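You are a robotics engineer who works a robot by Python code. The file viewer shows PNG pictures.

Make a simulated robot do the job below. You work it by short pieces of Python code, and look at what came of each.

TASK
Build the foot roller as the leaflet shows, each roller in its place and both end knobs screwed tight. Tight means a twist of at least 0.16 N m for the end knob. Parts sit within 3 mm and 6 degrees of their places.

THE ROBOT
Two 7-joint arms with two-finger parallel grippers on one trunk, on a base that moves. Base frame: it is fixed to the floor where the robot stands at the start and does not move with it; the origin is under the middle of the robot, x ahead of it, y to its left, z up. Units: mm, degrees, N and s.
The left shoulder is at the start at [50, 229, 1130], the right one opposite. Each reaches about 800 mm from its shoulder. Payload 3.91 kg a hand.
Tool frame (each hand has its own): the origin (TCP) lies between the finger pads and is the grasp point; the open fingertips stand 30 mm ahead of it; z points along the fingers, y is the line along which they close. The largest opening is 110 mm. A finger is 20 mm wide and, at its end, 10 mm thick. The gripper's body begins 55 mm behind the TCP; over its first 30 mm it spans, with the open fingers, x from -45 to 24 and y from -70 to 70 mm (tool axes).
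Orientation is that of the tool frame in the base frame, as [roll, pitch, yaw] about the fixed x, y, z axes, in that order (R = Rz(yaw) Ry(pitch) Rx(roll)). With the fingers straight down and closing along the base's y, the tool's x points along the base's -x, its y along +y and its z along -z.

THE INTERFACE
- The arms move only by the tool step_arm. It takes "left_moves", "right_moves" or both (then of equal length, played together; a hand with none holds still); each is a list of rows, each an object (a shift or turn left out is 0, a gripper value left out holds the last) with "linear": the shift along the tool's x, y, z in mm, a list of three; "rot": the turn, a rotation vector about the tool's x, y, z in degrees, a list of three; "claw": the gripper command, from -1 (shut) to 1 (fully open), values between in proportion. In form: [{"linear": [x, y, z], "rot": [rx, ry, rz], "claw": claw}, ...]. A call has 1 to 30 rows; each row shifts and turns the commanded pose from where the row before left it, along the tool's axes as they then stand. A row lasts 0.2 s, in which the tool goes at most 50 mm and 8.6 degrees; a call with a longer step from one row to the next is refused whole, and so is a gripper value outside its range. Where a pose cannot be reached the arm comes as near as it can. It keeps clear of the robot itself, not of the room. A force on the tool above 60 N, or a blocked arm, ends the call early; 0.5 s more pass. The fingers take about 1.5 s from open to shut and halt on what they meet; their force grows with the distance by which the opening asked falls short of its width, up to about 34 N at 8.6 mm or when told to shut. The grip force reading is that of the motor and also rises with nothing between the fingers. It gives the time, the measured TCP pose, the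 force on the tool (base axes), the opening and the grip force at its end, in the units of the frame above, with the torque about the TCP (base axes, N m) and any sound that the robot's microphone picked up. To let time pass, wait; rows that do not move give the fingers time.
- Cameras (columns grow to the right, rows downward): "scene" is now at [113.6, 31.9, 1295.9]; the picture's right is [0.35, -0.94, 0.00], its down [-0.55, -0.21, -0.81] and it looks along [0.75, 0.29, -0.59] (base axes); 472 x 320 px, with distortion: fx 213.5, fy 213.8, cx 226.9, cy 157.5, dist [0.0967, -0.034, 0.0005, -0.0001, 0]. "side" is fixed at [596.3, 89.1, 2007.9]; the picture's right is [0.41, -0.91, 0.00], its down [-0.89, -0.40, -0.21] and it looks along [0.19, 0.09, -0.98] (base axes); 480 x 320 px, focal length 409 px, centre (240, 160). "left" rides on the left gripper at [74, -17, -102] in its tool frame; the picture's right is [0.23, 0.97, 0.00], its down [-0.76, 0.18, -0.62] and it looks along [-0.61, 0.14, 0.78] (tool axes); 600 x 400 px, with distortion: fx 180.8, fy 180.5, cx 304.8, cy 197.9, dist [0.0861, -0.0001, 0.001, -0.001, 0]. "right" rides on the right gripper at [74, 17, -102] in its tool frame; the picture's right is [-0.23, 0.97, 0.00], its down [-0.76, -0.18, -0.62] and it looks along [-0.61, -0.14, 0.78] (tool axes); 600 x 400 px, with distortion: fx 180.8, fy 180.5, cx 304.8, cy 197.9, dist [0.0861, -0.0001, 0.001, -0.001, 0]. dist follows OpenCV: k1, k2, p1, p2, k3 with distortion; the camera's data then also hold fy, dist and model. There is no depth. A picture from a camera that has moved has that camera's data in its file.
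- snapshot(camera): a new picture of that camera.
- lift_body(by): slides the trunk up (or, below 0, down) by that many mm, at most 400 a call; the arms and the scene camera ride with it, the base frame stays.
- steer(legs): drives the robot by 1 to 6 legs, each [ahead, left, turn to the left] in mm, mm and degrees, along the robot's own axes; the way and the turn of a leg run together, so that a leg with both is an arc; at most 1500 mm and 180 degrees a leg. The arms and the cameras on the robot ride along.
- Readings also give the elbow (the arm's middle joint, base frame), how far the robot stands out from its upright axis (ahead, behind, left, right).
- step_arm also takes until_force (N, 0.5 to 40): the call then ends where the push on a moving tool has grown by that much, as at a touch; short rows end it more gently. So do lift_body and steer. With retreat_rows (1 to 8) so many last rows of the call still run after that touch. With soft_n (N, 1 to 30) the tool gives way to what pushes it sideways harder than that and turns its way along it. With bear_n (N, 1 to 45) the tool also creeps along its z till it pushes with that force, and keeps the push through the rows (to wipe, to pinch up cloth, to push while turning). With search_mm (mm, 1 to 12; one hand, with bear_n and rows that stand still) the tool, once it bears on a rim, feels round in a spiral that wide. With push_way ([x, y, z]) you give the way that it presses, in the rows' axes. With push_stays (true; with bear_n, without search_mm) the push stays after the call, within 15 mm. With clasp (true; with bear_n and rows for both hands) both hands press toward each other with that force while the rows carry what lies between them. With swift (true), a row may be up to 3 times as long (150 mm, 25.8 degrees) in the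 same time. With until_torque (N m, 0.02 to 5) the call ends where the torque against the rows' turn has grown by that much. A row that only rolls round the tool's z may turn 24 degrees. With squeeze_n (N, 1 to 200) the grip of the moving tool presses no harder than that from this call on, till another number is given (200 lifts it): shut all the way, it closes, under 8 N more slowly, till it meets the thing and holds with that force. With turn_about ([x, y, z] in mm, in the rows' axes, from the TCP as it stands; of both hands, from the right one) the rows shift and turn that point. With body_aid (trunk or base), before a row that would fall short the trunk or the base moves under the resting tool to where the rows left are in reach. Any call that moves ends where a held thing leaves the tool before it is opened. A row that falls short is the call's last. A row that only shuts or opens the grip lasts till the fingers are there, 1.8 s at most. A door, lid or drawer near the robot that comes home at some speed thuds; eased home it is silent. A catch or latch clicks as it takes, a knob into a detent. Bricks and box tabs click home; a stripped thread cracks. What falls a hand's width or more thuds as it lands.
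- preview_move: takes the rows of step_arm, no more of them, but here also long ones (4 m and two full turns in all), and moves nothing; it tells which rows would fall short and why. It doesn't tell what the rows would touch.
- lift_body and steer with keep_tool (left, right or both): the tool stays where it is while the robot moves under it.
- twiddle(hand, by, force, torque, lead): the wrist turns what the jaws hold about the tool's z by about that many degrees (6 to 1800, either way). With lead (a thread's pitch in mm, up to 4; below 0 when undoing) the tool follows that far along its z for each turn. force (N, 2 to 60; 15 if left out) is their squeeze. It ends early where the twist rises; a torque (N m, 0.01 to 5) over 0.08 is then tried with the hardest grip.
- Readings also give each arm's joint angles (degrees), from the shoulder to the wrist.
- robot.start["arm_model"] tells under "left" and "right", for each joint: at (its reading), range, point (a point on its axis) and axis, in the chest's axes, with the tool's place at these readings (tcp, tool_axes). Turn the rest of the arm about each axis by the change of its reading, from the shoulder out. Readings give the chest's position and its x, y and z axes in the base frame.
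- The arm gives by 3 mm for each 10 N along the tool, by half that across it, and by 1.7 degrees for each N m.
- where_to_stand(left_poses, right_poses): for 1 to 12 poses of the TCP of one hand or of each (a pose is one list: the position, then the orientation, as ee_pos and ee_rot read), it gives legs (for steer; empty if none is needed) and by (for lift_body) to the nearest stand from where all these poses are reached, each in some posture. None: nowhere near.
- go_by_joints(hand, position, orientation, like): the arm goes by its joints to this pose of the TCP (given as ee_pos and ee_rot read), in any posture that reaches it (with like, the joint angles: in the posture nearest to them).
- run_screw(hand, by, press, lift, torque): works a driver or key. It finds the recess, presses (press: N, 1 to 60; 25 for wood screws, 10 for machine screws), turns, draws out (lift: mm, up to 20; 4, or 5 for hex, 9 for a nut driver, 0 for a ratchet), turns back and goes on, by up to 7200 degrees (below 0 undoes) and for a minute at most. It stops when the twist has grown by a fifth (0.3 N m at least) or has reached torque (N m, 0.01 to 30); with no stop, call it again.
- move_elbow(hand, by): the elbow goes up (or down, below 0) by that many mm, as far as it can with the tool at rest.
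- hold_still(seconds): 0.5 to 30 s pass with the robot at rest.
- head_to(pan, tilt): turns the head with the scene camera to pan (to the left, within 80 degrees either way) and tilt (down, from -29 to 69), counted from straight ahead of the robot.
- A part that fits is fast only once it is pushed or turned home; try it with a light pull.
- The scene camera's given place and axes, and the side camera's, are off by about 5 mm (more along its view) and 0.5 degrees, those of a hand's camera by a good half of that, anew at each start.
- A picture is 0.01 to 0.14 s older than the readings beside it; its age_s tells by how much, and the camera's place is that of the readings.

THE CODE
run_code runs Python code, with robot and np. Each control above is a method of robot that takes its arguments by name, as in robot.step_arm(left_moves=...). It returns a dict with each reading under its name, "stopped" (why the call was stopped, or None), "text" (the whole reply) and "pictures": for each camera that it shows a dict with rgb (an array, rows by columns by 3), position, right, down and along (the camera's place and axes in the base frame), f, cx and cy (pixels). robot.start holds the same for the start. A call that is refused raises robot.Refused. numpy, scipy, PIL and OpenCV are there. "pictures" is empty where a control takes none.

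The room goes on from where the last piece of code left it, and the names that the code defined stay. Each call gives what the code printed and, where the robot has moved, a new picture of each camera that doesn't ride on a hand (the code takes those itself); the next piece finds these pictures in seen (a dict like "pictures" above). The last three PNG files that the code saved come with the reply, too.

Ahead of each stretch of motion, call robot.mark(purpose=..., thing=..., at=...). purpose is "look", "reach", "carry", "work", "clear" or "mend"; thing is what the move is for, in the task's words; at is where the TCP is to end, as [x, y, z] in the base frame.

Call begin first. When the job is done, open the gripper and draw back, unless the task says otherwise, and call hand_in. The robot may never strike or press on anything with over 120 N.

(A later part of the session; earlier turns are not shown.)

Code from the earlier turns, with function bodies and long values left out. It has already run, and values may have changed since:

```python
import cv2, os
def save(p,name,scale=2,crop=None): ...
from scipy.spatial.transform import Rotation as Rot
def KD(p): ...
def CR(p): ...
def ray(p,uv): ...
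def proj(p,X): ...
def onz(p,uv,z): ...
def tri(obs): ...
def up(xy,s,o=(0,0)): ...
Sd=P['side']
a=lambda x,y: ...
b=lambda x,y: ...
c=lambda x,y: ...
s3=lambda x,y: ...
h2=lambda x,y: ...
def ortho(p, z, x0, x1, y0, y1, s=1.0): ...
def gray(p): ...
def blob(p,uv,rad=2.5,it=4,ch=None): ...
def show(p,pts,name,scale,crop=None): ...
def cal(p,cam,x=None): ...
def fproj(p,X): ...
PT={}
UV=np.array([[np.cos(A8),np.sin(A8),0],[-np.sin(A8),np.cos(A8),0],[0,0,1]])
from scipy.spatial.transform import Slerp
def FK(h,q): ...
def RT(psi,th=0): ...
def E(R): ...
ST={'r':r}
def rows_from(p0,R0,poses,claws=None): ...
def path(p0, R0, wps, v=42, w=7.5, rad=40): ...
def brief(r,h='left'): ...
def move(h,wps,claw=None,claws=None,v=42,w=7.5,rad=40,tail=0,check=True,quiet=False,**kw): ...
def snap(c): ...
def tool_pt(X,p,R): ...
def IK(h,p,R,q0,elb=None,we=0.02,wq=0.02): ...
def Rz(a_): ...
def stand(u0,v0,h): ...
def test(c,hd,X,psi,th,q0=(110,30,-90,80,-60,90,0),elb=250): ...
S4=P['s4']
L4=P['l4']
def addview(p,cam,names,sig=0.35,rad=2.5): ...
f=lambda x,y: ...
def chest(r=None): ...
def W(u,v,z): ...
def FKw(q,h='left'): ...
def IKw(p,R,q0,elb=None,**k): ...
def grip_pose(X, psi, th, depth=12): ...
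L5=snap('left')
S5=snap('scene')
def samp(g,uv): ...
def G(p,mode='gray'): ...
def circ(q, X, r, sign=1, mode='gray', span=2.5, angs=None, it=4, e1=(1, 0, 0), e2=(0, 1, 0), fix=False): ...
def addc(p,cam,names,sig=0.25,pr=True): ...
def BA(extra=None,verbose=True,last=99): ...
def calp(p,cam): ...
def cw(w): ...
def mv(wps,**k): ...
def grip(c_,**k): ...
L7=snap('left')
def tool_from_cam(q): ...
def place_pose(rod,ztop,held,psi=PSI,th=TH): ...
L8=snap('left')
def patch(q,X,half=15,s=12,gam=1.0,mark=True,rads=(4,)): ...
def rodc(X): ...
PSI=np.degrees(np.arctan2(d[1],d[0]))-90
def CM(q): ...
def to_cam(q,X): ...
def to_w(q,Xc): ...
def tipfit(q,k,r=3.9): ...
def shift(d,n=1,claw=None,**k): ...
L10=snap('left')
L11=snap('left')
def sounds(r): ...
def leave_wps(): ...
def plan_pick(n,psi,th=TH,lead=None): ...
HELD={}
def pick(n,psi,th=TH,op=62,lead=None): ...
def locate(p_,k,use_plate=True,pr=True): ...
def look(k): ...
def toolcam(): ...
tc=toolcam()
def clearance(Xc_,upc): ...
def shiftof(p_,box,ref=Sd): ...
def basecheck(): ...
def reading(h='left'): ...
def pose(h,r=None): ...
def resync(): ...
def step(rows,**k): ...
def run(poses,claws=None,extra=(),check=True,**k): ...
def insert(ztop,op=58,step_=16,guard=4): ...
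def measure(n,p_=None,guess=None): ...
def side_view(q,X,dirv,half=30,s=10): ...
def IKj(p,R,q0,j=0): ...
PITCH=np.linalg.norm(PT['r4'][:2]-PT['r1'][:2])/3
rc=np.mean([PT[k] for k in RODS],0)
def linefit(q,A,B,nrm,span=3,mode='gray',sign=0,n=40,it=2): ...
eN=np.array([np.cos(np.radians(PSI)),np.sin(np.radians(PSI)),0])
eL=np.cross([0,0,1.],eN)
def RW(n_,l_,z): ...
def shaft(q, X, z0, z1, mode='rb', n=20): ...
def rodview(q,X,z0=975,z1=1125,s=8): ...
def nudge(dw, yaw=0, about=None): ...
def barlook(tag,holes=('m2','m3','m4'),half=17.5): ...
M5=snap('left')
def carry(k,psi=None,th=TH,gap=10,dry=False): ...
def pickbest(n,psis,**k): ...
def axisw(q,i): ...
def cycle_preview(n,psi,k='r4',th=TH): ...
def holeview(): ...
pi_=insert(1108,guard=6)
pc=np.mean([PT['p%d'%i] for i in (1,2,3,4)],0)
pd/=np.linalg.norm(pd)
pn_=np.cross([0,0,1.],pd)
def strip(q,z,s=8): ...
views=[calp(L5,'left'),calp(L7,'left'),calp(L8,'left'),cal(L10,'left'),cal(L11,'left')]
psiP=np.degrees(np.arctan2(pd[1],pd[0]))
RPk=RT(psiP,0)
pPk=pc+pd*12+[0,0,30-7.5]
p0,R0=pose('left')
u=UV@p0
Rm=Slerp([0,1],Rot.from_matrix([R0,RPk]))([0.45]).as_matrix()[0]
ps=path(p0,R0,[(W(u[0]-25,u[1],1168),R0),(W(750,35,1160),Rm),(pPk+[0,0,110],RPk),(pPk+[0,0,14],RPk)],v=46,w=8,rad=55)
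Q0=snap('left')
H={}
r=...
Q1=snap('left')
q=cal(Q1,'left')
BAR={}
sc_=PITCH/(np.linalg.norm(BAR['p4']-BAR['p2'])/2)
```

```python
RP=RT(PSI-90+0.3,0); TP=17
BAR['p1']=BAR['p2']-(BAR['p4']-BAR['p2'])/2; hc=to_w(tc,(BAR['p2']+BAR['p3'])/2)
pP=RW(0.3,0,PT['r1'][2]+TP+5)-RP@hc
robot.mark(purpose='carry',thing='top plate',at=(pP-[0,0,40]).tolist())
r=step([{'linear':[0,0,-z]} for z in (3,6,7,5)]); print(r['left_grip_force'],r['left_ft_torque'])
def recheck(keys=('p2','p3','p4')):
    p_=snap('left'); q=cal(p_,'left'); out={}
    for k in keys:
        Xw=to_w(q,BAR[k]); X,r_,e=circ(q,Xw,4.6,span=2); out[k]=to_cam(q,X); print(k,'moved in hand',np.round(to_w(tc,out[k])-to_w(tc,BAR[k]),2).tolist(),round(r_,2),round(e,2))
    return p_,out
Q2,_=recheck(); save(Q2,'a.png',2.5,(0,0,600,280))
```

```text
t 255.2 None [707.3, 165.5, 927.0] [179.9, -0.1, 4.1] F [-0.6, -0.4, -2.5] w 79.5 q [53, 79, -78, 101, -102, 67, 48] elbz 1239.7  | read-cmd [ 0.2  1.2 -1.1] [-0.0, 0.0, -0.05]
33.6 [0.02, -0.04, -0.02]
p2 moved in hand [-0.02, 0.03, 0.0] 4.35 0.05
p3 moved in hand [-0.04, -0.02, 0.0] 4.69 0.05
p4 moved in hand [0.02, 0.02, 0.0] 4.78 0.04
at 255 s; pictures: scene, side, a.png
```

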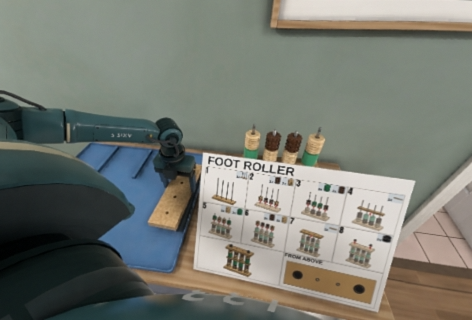

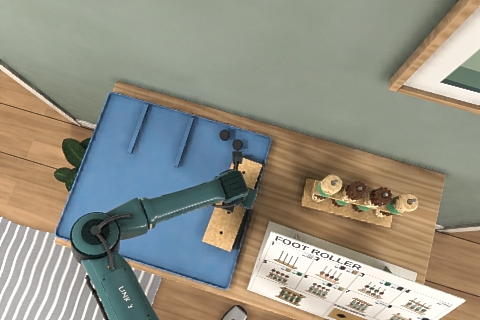

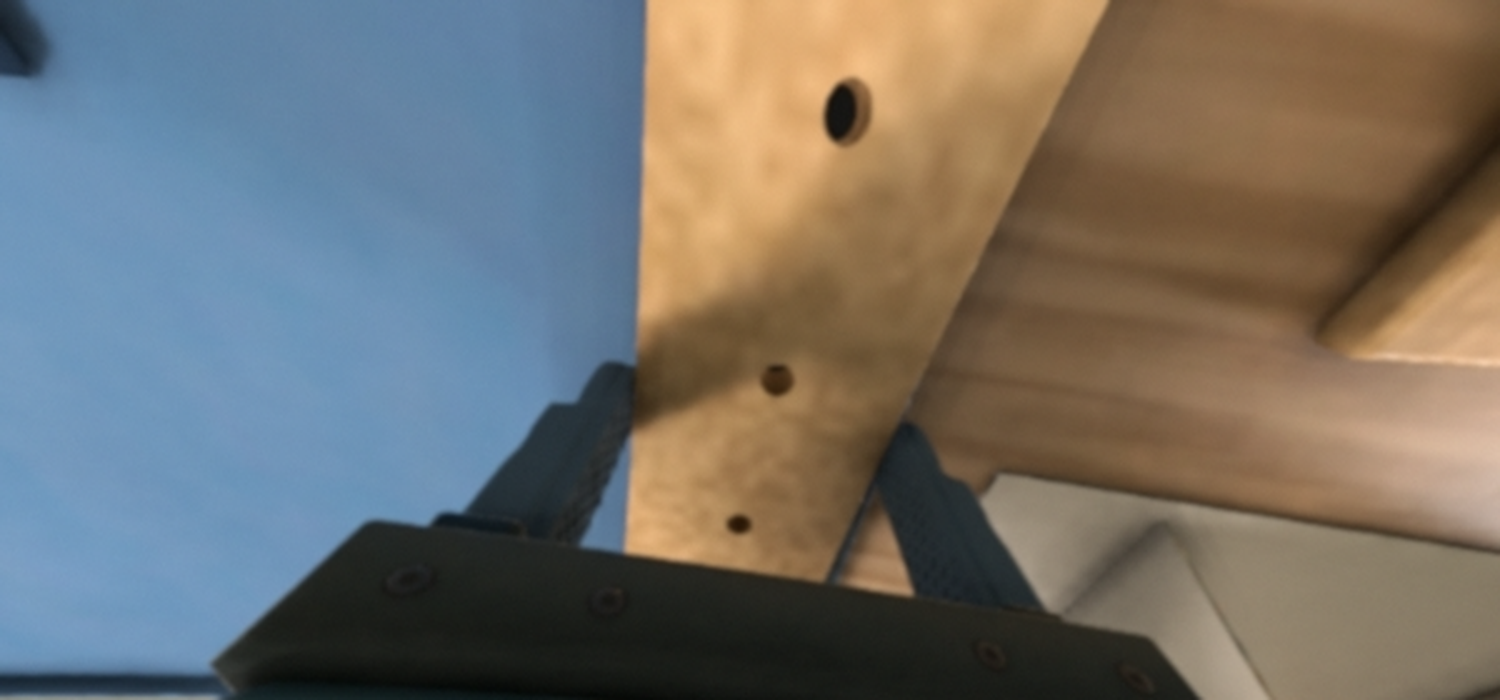

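```python
p0,R0=pose('left'); Rm=Slerp([0,1],Rot.from_matrix([R0,RP]))([0.72]).as_matrix()[0]
ps=path(p0,R0,[(p0+W(6,4,50),R0),(W(772,55,1182),Rm),(pP+W(-4,6,24),RP),(pP,RP)],v=34,w=6.5,rad=60)
r=run(ps); print(len(ps),r['left_elbow'])
Q3,nb=recheck()
Q3,q,H=barlook('Q3',('p2','p3','p4'))
pts={k:fproj(q,X)[0] for k,X in PT.items() if k[0]=='r'}; pts.update({k:fproj(q,to_w(q,X))[0] for k,X in BAR.items()})
show(Q3,pts,'a.png',3,(100,0,500,260)); save(np.hstack([patch(q,PT['r4'],10,24,0.7,rads=(2.8,4)),patch(q,H['p4'],10,24,0.7,rads=(4.7,))]),'b.png',1); save(snap('scene'),'c.png',10,(235,95,345,165))
```

```text
t 259.9 None [831.7, -136.1, 1158.9] [179.9, -0.1, -79.5] F [-0.2, -0.3, -3.1] w 79.5 q [91, 25, -79, 60, -95, 101, -25] elbz 1296.3  | read-cmd [ 1.   0.  -0.2] [-0.12, 0.08, 0.15]
21 [642.2, 87.9, 1296.3]
p2 moved in hand [-0.04, 0.02, 0.0] 4.37 0.11
p3 moved in hand [0.24, -0.02, -0.0] 4.65 0.07
p4 moved in hand [0.13, 0.03, -0.0] 4.76 0.04
p2 n,l,z 0.56 30.09 1134.8
p3 n,l,z 0.93 -27.98 1134.5
p4 n,l,z 1.3 -86.09 1134.2
bar slope -0.37
base far edge (np.float64(0.1), np.float64(0.11), 1.16, 40) table back edge (np.float64(1.73), np.float64(-0.22), 0.23, 27)
at 260 s; pictures: scene, side, a.png, b.png, c.png
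```

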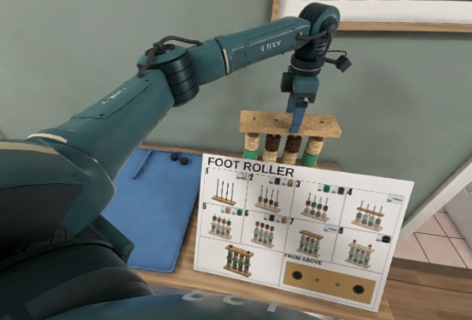

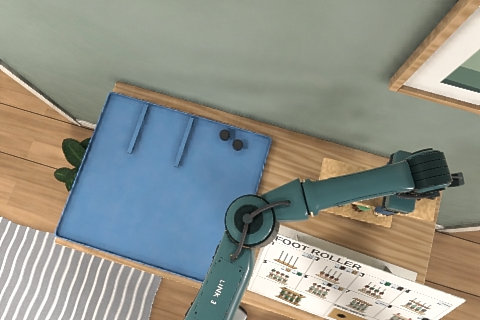

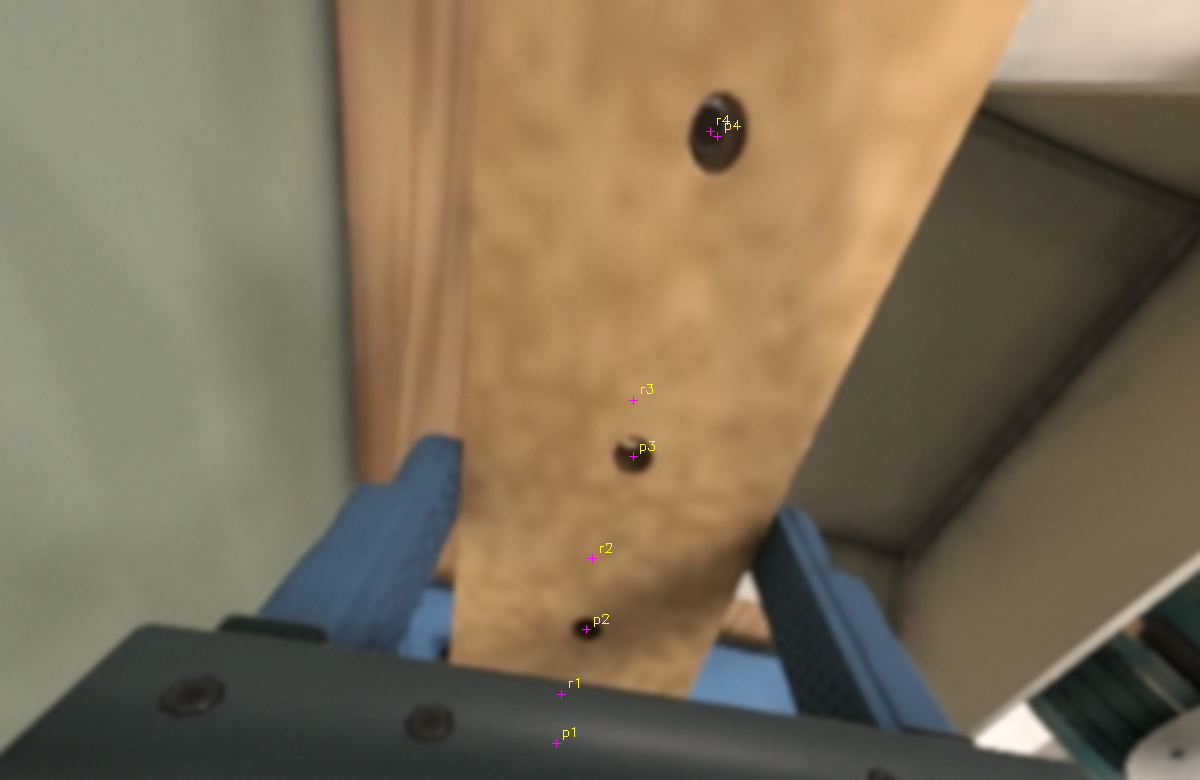

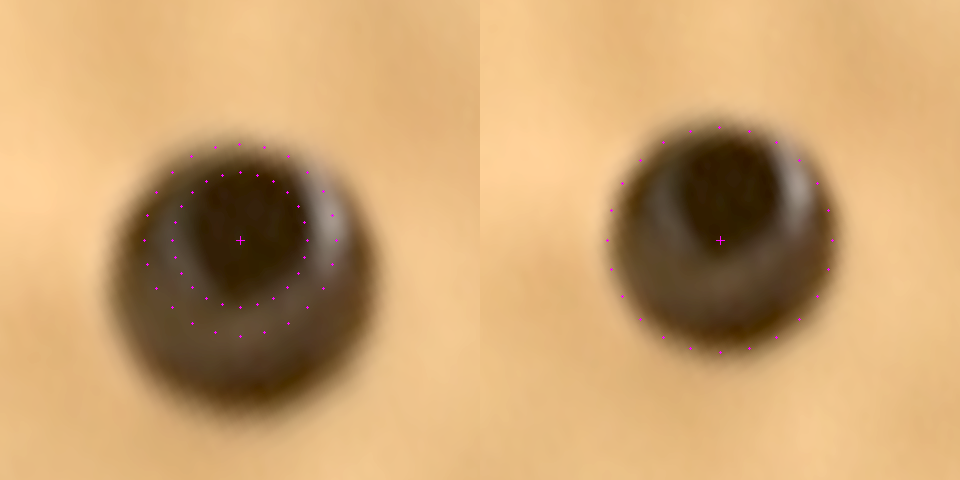

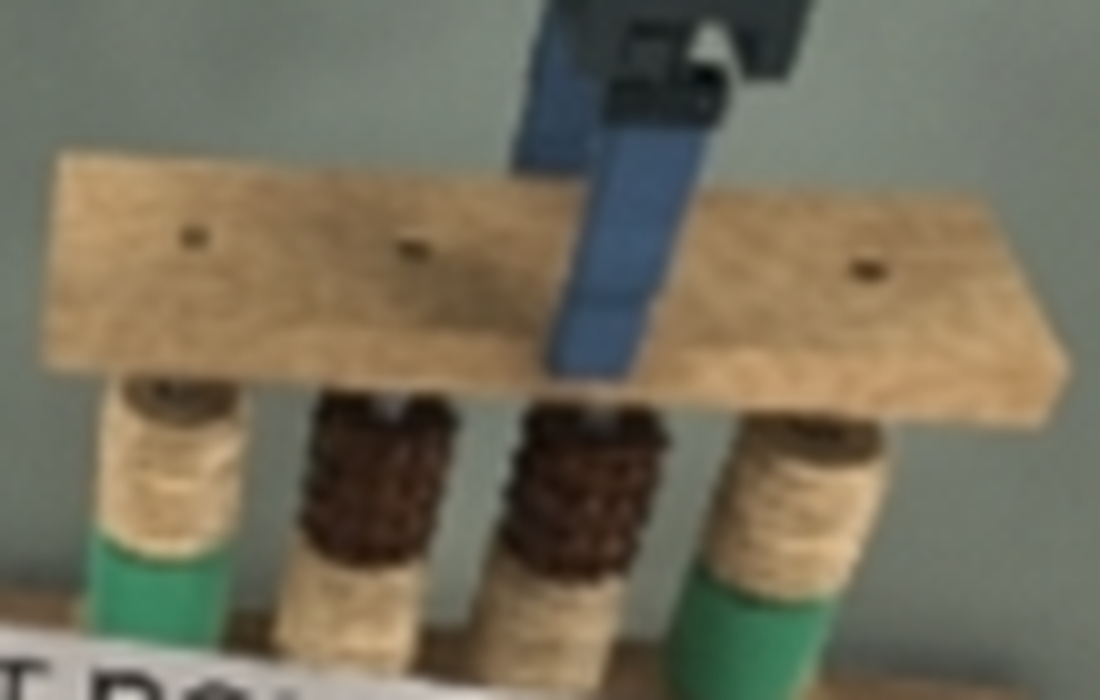

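```python
p0,R0=pose('left'); pn=p0+eN*(-0.85)+eL*(-1.4)+[0,0,-0.8]
r=run([(pn,R0)]+[(pn-[0,0,z],R0) for z in (0.7,2.2,4.2,6.7,10,14,18,22,27,32,36,39,41,43,45)],until_force=6); print(r['left_ft_torque'])
Q4,nb=recheck(('p2','p3')); Q4,q,H=barlook('Q4',('p2','p3','p4')); save(Q4,'a.png',3,(100,0,500,260)); save(snap('scene'),'c.png',10,(235,95,345,165))
```

```text
t 263.1 stopped in row 14 (left hand): the force on the tool changed by as much as was asked; the commanded pose now lies on the row's line, as far along as the tool got [830.1, -136.8, 1126.8] [179.9, -0.1, -79.5] F [0.5, 0.4, -2.4] w 79.5 q [88, 26, -80, 61, -96, 98, -25] elbz 1280.8 
[-0.04, -0.01, -0.02]
p2 moved in hand [0.03, -0.02, -0.0] 4.58 0.06
p3 moved in hand [0.13, -0.04, -0.0] 4.63 0.04
p2 n,l,z -0.69 28.56 1101.1
p3 n,l,z -0.33 -29.51 1100.9
p4 n,l,z 0.03 -87.63 1100.7
bar slope -0.35
base far edge (np.float64(-0.28), np.float64(-3.11), 1.84, 40) table back edge (np.float64(0.31), np.float64(0.02), 0.25, 27)
at 263 s; pictures: scene, side, a.png, c.png
```

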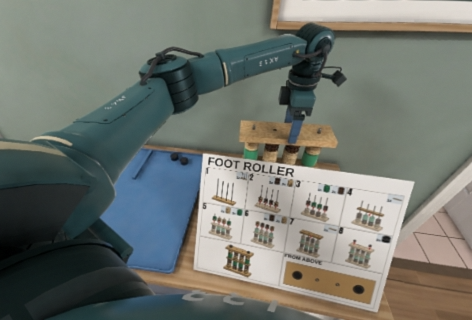

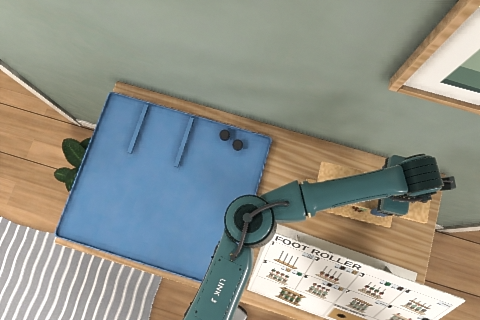

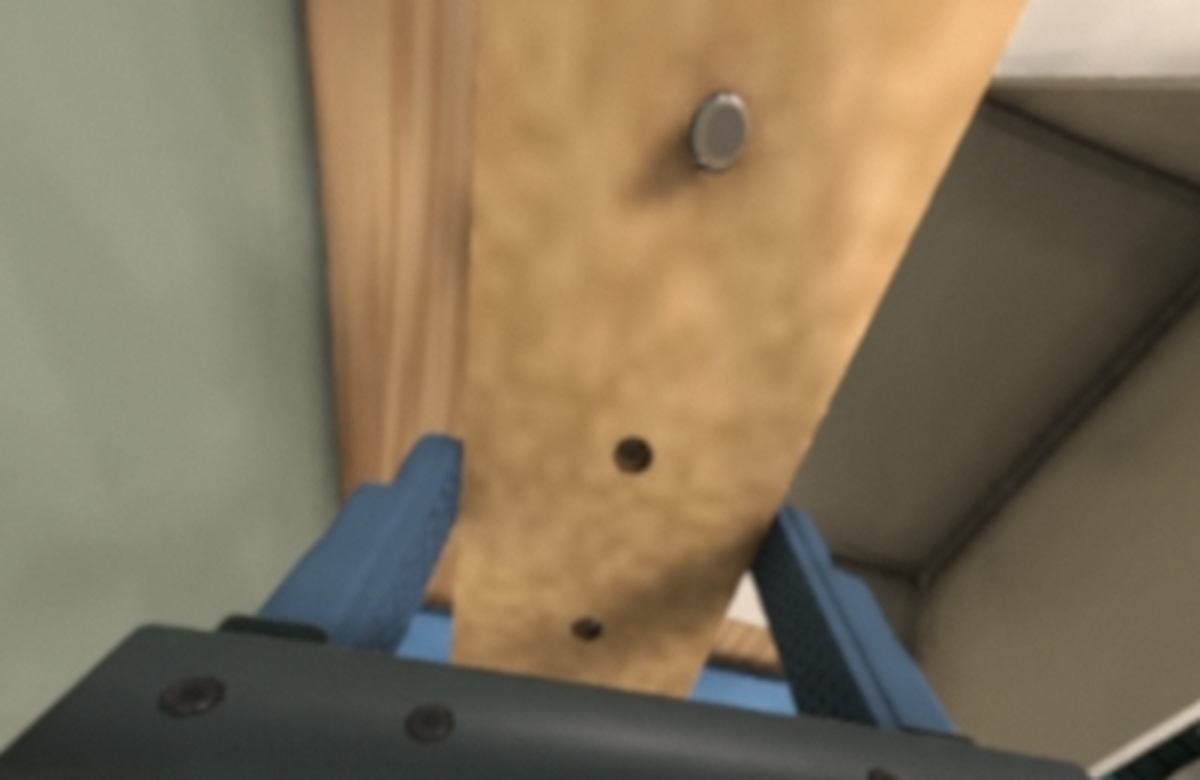

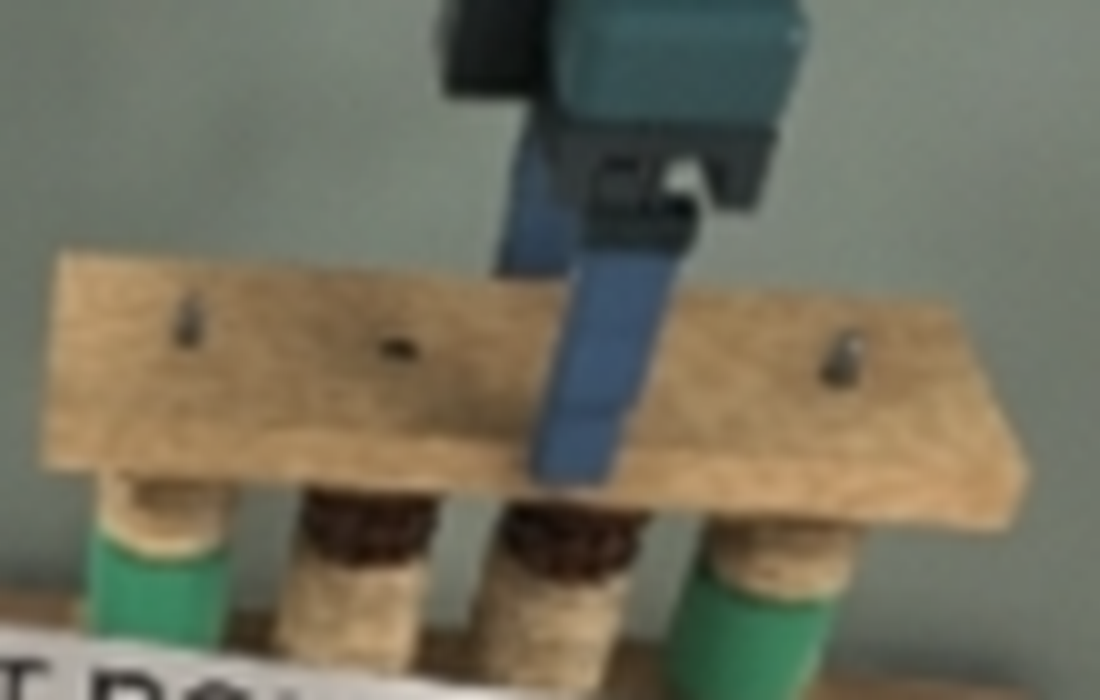

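```python
robot.mark(purpose='clear',thing='top plate',at=ST['r']['left_ee_pos'])
r=step([{'claw':cw(96)}])
Q5=snap('left'); q=cal(Q5,'left'); Hh={}
for k in ('p2','p3'):
    X,r_,e=circ(q,to_w(q,BAR[k]),4.6,span=2); print(k,X-to_w(q,BAR[k]),round(r_,2),round(e,2))
sc=snap('scene'); qs=cal(sc,'scene')
def front(qs,n_,s=5,z0=1130,z1=960):
    Z,Lq=np.meshgrid(np.arange(z0,z1,-1/s),np.arange(140,-140,-1/s),indexing='ij'); uv=fproj(qs,np.r_[rc[:2],0]+n_*eN+Lq.reshape(-1,1)*eL+Z.reshape(-1,1)*[0,0,1])
    im=cv2.remap(qs['rgb'],uv[:,0].reshape(Z.shape).astype('f4'),uv[:,1].reshape(Z.shape).astype('f4'),cv2.INTER_CUBIC).copy()
    for z in range(z1+10,z0,10): cv2.line(im,(0,int((z0-z)*s)),(25,int((z0-z)*s)),(255,0,255),1); cv2.putText(im,str(z),(28,int((z0-z)*s)+4),0,.4,(255,0,255),1); im[int((z0-z)*s),::25]=(255,0,255)
    return im
save(front(qs,-20),'a.png',1)
# knobs
views=[calp(L5,'left'),calp(L8,'left'),calp(L4,'left'),cal(pi_,'left'),calp(S5,'scene')]
K1=np.array([862.,273,888]);K2=np.array([851.,226,888])
save(np.vstack([np.hstack([patch(v,K,30,5,0.6,rads=(13,)) for v in views]) for K in (K1,K2)]),'b.png',1)
```

```text
t 264.4 None [829.9, -137.0, 1125.7] [179.9, -0.1, -79.5] F [-0.5, -0.2, -0.7] w 96.7 q [88, 26, -80, 61, -96, 97, -24] elbz 1280.8  | read-cmd [-0.2 -0.2 -1.1] [0.0, 0.0, 0.0]
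p2 [0.9 0.5 0. ] 4.68 0.05
p3 [1.  0.5 0. ] 4.69 0.05
at 264 s; pictures: scene, side, a.png, b.png
```

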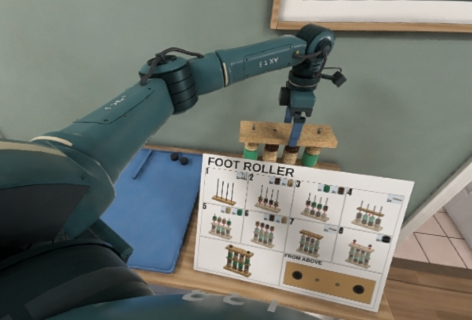

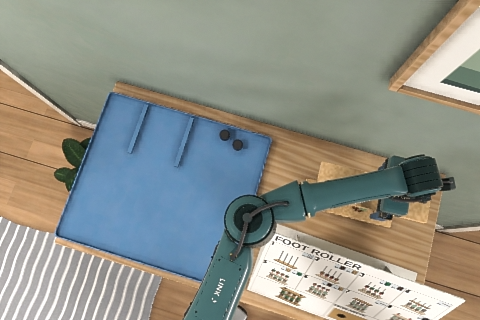

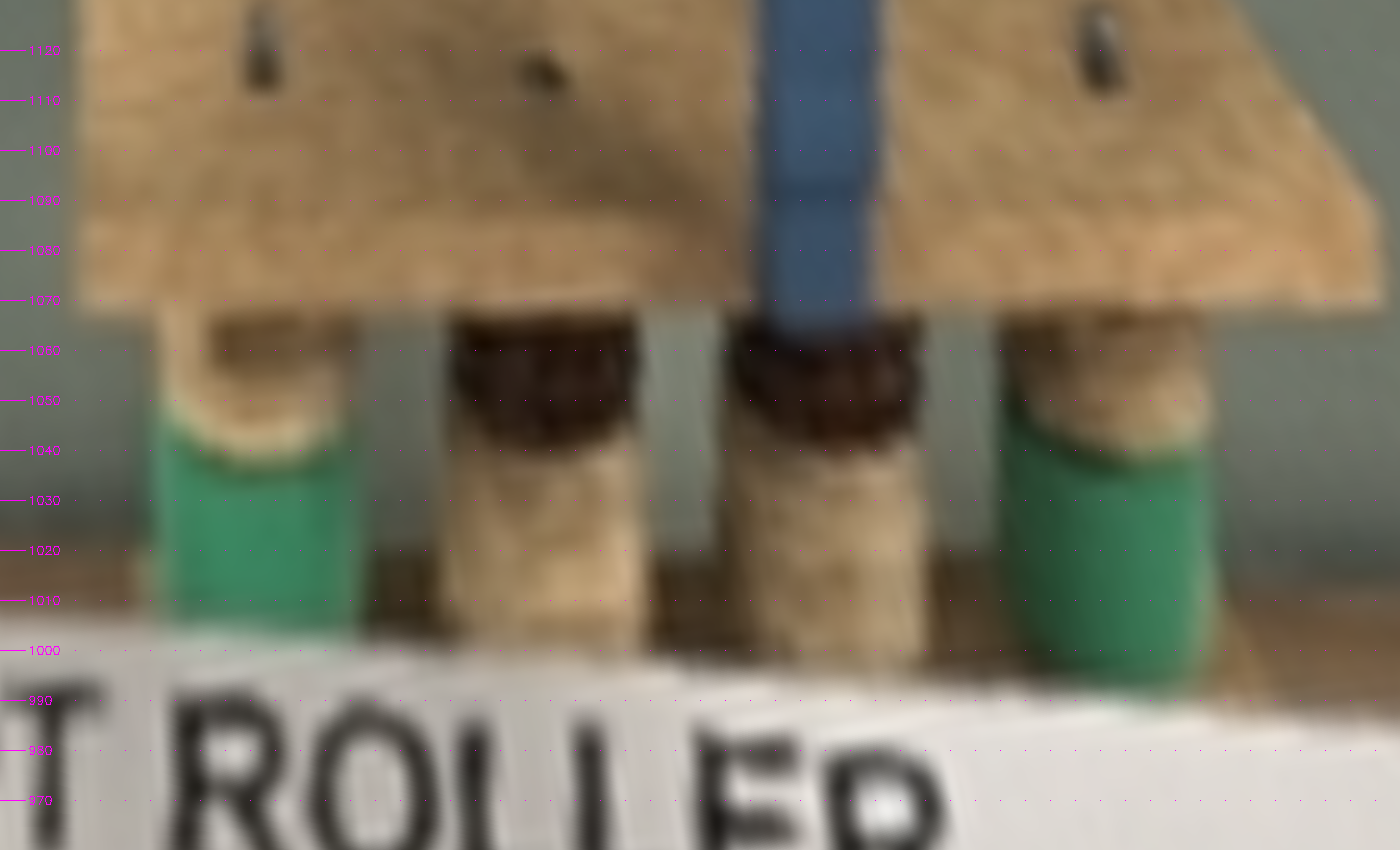

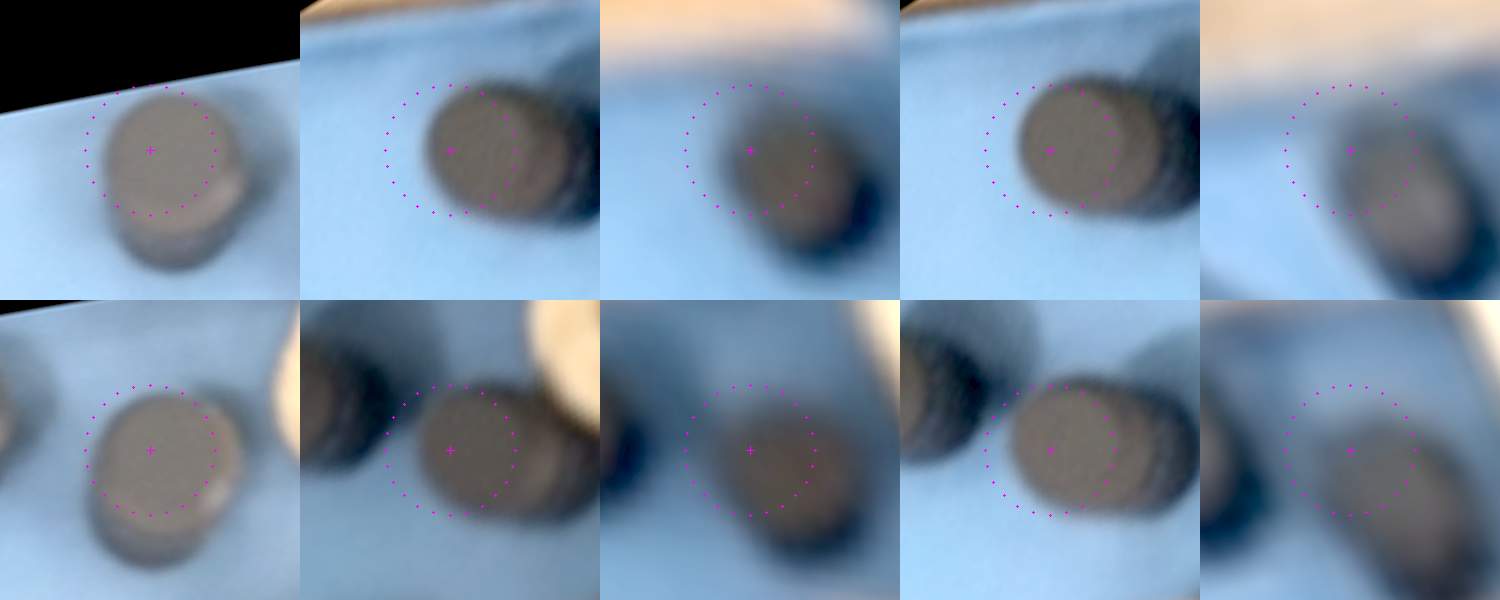

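```python
def toolview(p_,y,s=14):
    q=dict(tc); q['rgb']=p_['rgb']
    Z,Xg=np.meshgrid(np.arange(-25,38,1/s),np.arange(-20,20,1/s),indexing='ij'); uv=fproj(q,np.stack([Xg.ravel(),np.full(Xg.size,y),Z.ravel()],1))
    im=cv2.remap(q['rgb'],uv[:,0].reshape(Z.shape).astype('f4'),uv[:,1].reshape(Z.shape).astype('f4'),cv2.INTER_CUBIC); im=(255*(im/255.)**0.6).astype('u1').copy()
    for x in (-10,10): im[::8,int((x+20)*s)]=(255,0,255)
    im[int(55*s),::8]=(255,0,255); return im
print(robot.start['left_width'])
save(np.hstack([toolview(L4,55),toolview(L4,-55),toolview(M5,29.9)]),'a.png',1)
for nm,p_,y in (('L4',L4,55),('L4',L4,-55),('M5',M5,29.9),('Q0',Q0,50.4),('Q0',Q0,-50.4)):
    q=dict(tc); q['rgb']=p_['rgb']; print(nm,y,'-x edge',linefit(q,[-10,y,-5],[-10,y,24],[1,0,0],3,'rb'))
```

```text
109.9
L4 55 -x edge (np.float64(1.63), np.float64(-0.3), 0.07, 40)
L4 -55 -x edge (np.float64(2.54), np.float64(-1.1), 0.14, 40)
M5 29.9 -x edge (np.float64(2.91), np.float64(-0.53), 0.13, 40)
Q0 50.4 -x edge (np.float64(1.67), np.float64(-1.06), 0.13, 40)
Q0 -50.4 -x edge (np.float64(3.2), np.float64(-0.81), 0.24, 40)
at 264 s; pictures: a.png
```

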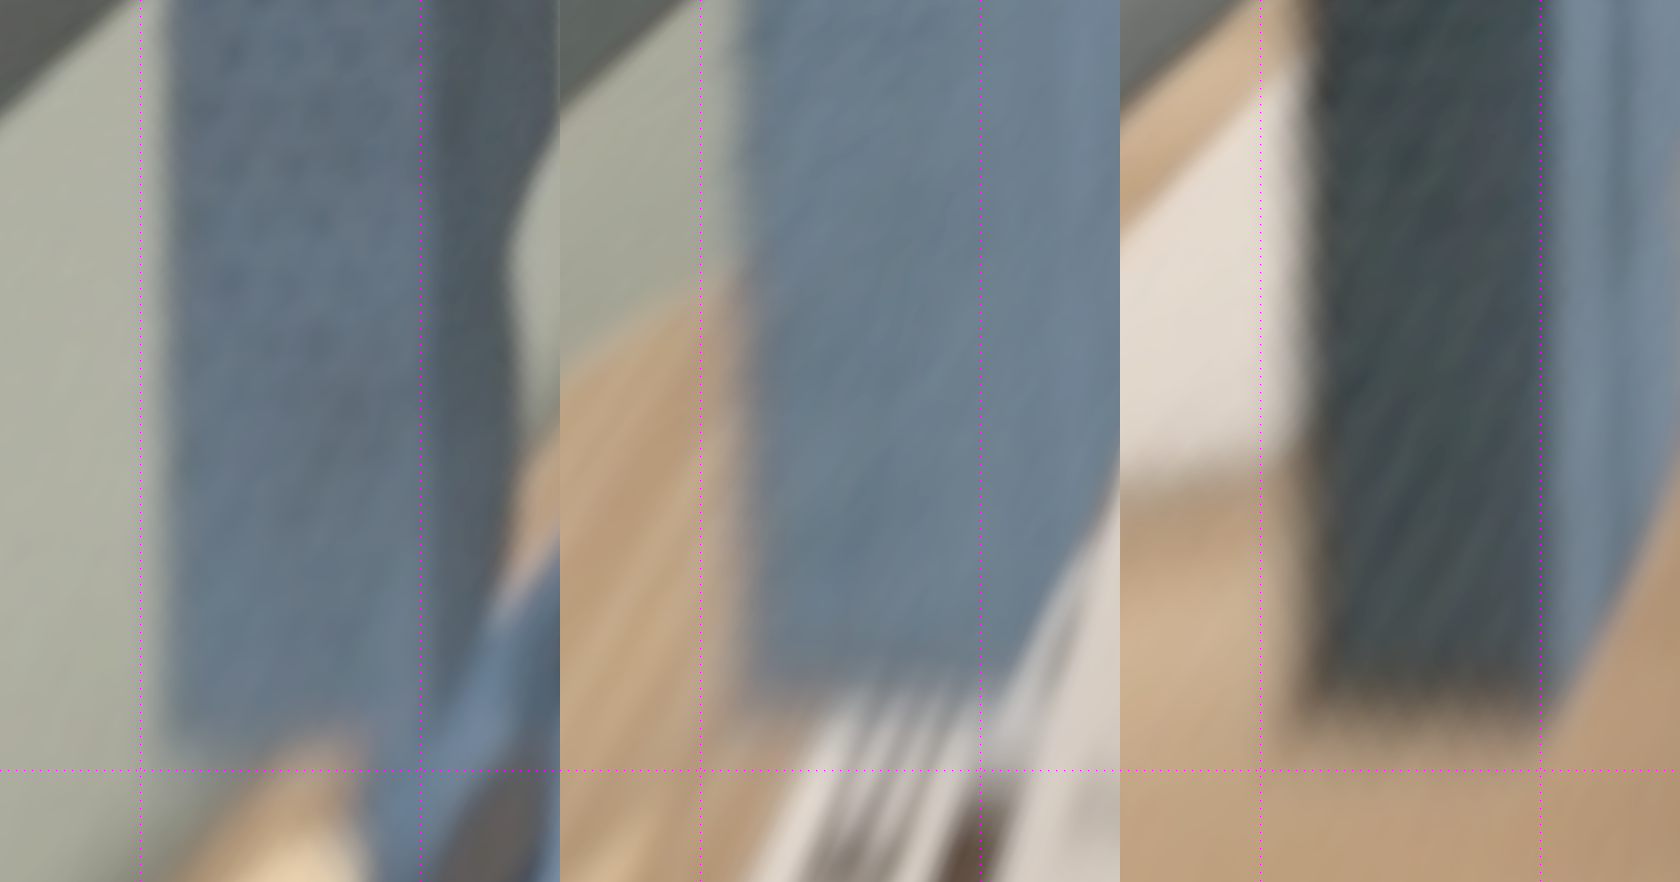

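```python
q4=calp(S4,'scene'); Sdc=cal(Sd,'side')
X,e=tri([(q4,s3(812,84)),(Sdc,s3(1167,267))]); print('frame corner',UV@X,e)
q8=calp(L8,'left')
for px in ((900,303),(1100,296),(900,311),(1100,309)): print('skirting at floor',UV@onz(q8,h2(*px),0),'at 80',UV@onz(q8,h2(*px),80))
PT['K1']=np.array([863.2,268.7,883.]); PT['K2']=np.array([852.2,222.0,883.])
def plan_knob(k,psi,lead):
    p0,R0=pose('left'); Rg=RT(psi,0); pg=PT[k]+[0,0,15]; a0=np.degrees(np.arctan2(R0[1,0],R0[0,0]))
    if a0>psi+90: a0-=360
    u=UV@p0; f=lambda s:RT(a0+(psi-a0)*s,0)
    wps=[(p0+[0,0,lead],f(0.0)),(W(795,u[1]*0.4,1175),f(0.38)),(W(805,60,1120),f(0.75)),(pg+W(-12,0,95),Rg),(pg+[0,0,25],Rg)]
    return path(p0,R0,wps,v=46,w=8.2,rad=50),pg,Rg
ps,pg,Rg=plan_knob('K2',98,40); p0,R0=pose('left'); print(len(ps))
R4=RT(108,0); p4=PT['r4']+[0,0,19+15+30]
ex=[(pg,Rg),(pg+[0,0,100],Rg),(W(790,-20,1185),R4),(p4,R4),(p4-[0,0,45],R4)]
print(robot.preview_move(left_moves=rows_from(p0,R0,ps[1::2]+ex))['text'])
for P_,R_ in ((pg,Rg),(PT['K1']+[0,0,15],Rg),(p4,R4),(PT['r1']+[0,0,50],R4)):
    qq,e,_=IKw(P_,R_,(80,40,-85,60,-95,80,120)); print(qq,round(e,2))
```

```text
frame corner [ 947.8 -168.4 1309.4] [0.5, 0.5]
skirting at floor [ 1061.1 -1336.7     0. ] at 80 [ 1043.7 -1266.3    80. ]
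skirting at floor [ 1221.1 -2011.1     0. ] at 80 [ 1193.9 -1899.5    80. ]
skirting at floor [ 1035.  -1348.9     0. ] at 80 [ 1019.2 -1277.8    80. ]
skirting at floor [ 1180.8 -2036.6     0. ] at 80 [ 1156.1 -1923.5    80. ]
25
every row is in reach
[ 63.7  56.2 -85.5  48.4 -89.3  67.4 109.5] 0.0
[ 62.8  53.  -82.2  33.6 -87.1  68.8  96.9] 0.02
[ 96.2   6.8 -83.9  34.1 -92.2  98.9 155.4] 0.01
[ 93.3  43.5 -82.9  77.7 -89.6  99.7 162.3] 0.01
at 264 s; pictures: scene, side
```

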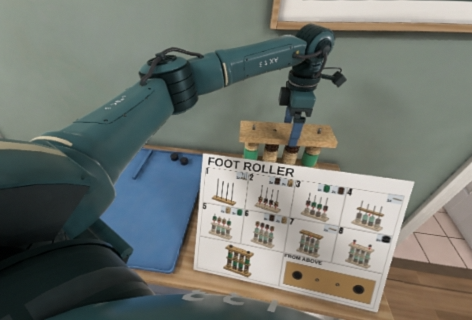

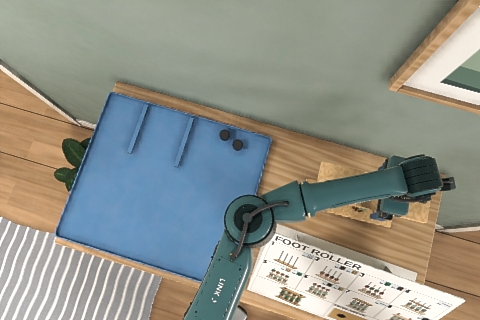

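```python
robot.mark(purpose='reach',thing='end knob',at=pg.tolist())
r=run(ps,[cw(46) if i>=5 else None for i in range(len(ps))])
N0=snap('left'); q=cal(N0,'left')
save(np.hstack([patch(q,PT[k],25,12,0.5,rads=(11,14)) for k in ('K2','K1')]),'a.png',1); save((255*(N0['rgb']/255.)**0.7).astype('u1'),'b.png',4,(130,40,480,260))
```

```text
t 270.0 None [851.5, 221.1, 921.2] [-179.8, 0.2, 97.9] F [-0.3, -0.4, -0.2] w 45.9 q [64, 58, -80, 52, -92, 72, 110] elbz 1208.5  | read-cmd [-0.7 -0.9 -1.8] [-0.23, 0.17, -0.1]
at 270 s; pictures: scene, side, a.png, b.png
```

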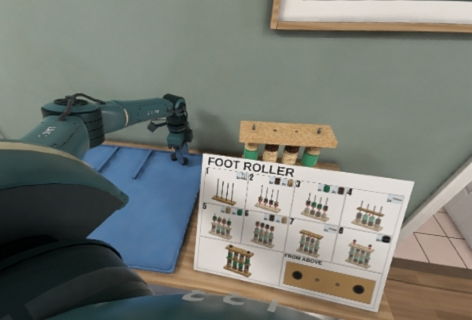

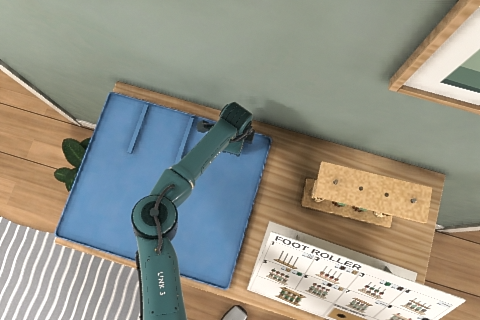

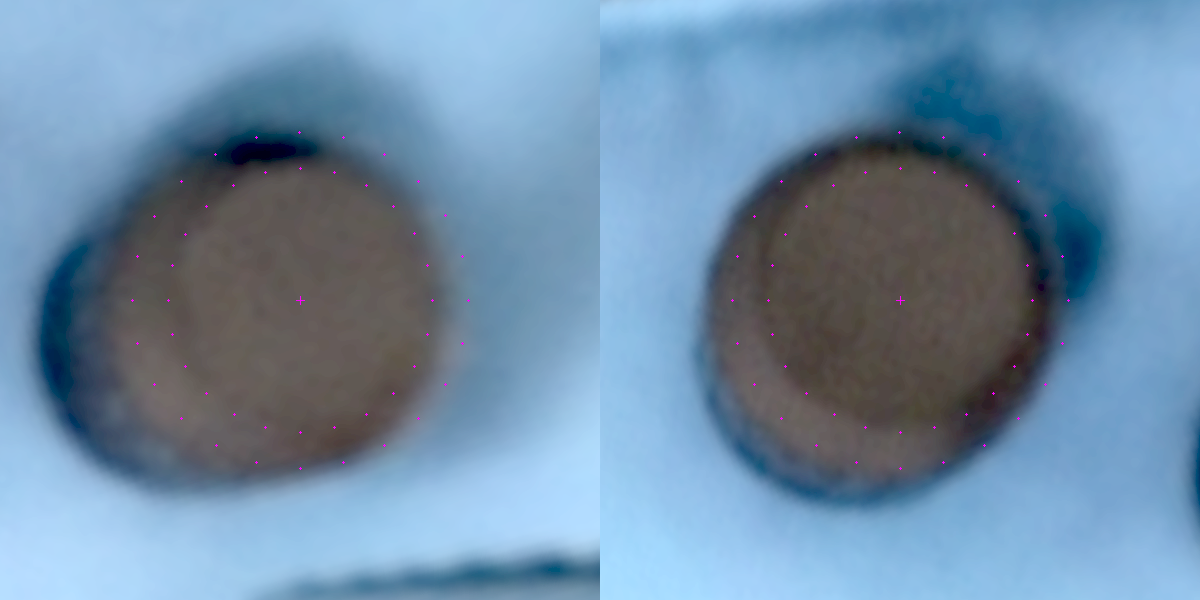

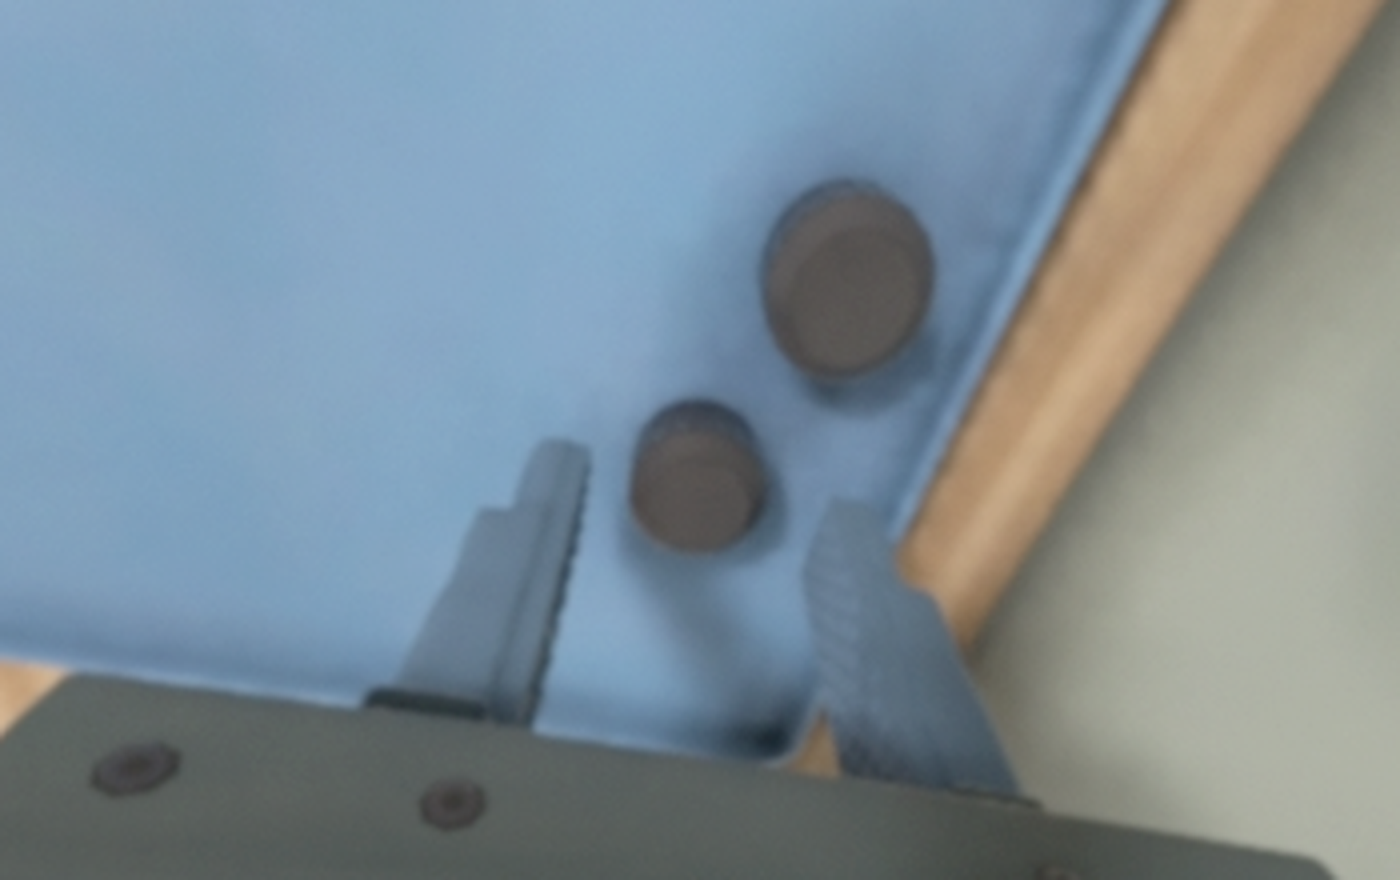

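```python
q=cal(N0,'left'); Xk=np.array([852.7,221.4,883.]); o_,d_=ray(q,fproj(q,Xk)[0]); Xk=o_+d_*(884-o_[2])/d_[2]
kt=to_w(tc,to_cam(q,Xk)); print(kt)
d=kt-np.array([-0.3,0,15])
r=step([{'linear':[d[0],d[1],d[2]*.35]},{'linear':[0,0,d[2]*.45]},{'linear':[0,0,d[2]*.2]},{},{'claw':-1}])
N1=snap('left'); 
def knobview(p_,z,X=(0,0),half=22,s=14,gam=0.5):
    q=dict(tc); q['rgb']=p_['rgb']
    A_,B_=np.meshgrid(np.arange(half,-half,-1/s),np.arange(-half,half,1/s),indexing='ij'); uv=fproj(q,np.stack([A_.ravel()+X[0],B_.ravel()+X[1],np.full(A_.size,z)],1))
    im=cv2.remap(q['rgb'],uv[:,0].reshape(A_.shape).astype('f4'),uv[:,1].reshape(A_.shape).astype('f4'),cv2.INTER_CUBIC).astype(float)
    lo,hi=np.percentile(im,[0.5,99.5]); im=(255*np.clip((im-lo)/(hi-lo),0,1)**gam).astype('u1').copy(); c0=int(half*s)
    cv2.drawMarker(im,(c0,c0),(255,0,255),cv2.MARKER_CROSS,9,1)
    for an in np.radians(np.arange(0,360,15)): cv2.circle(im,(int(c0+11*s*np.cos(an)),int(c0+11*s*np.sin(an))),1,(255,0,255),-1)
    return im
save(knobview(N1,15),'a.png',1); save((255*(N1['rgb']/255.)**0.7).astype('u1'),'b.png',4,(130,40,480,260)); print(r['left_grip_force'])
```

```text
[-3.  -0.3 38.7]
t 271.6 None [852.9, 218.5, 899.0] [-179.9, 0.1, 97.9] F [0.3, -0.4, 0.5] w 29.0 q [62, 56, -80, 48, -92, 69, 109] elbz 1195.7  | read-cmd [ 0.9 -0.4  0.3] [-0.04, 0.03, -0.07]
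33.4
at 272 s; pictures: scene, side, a.png, b.png
```

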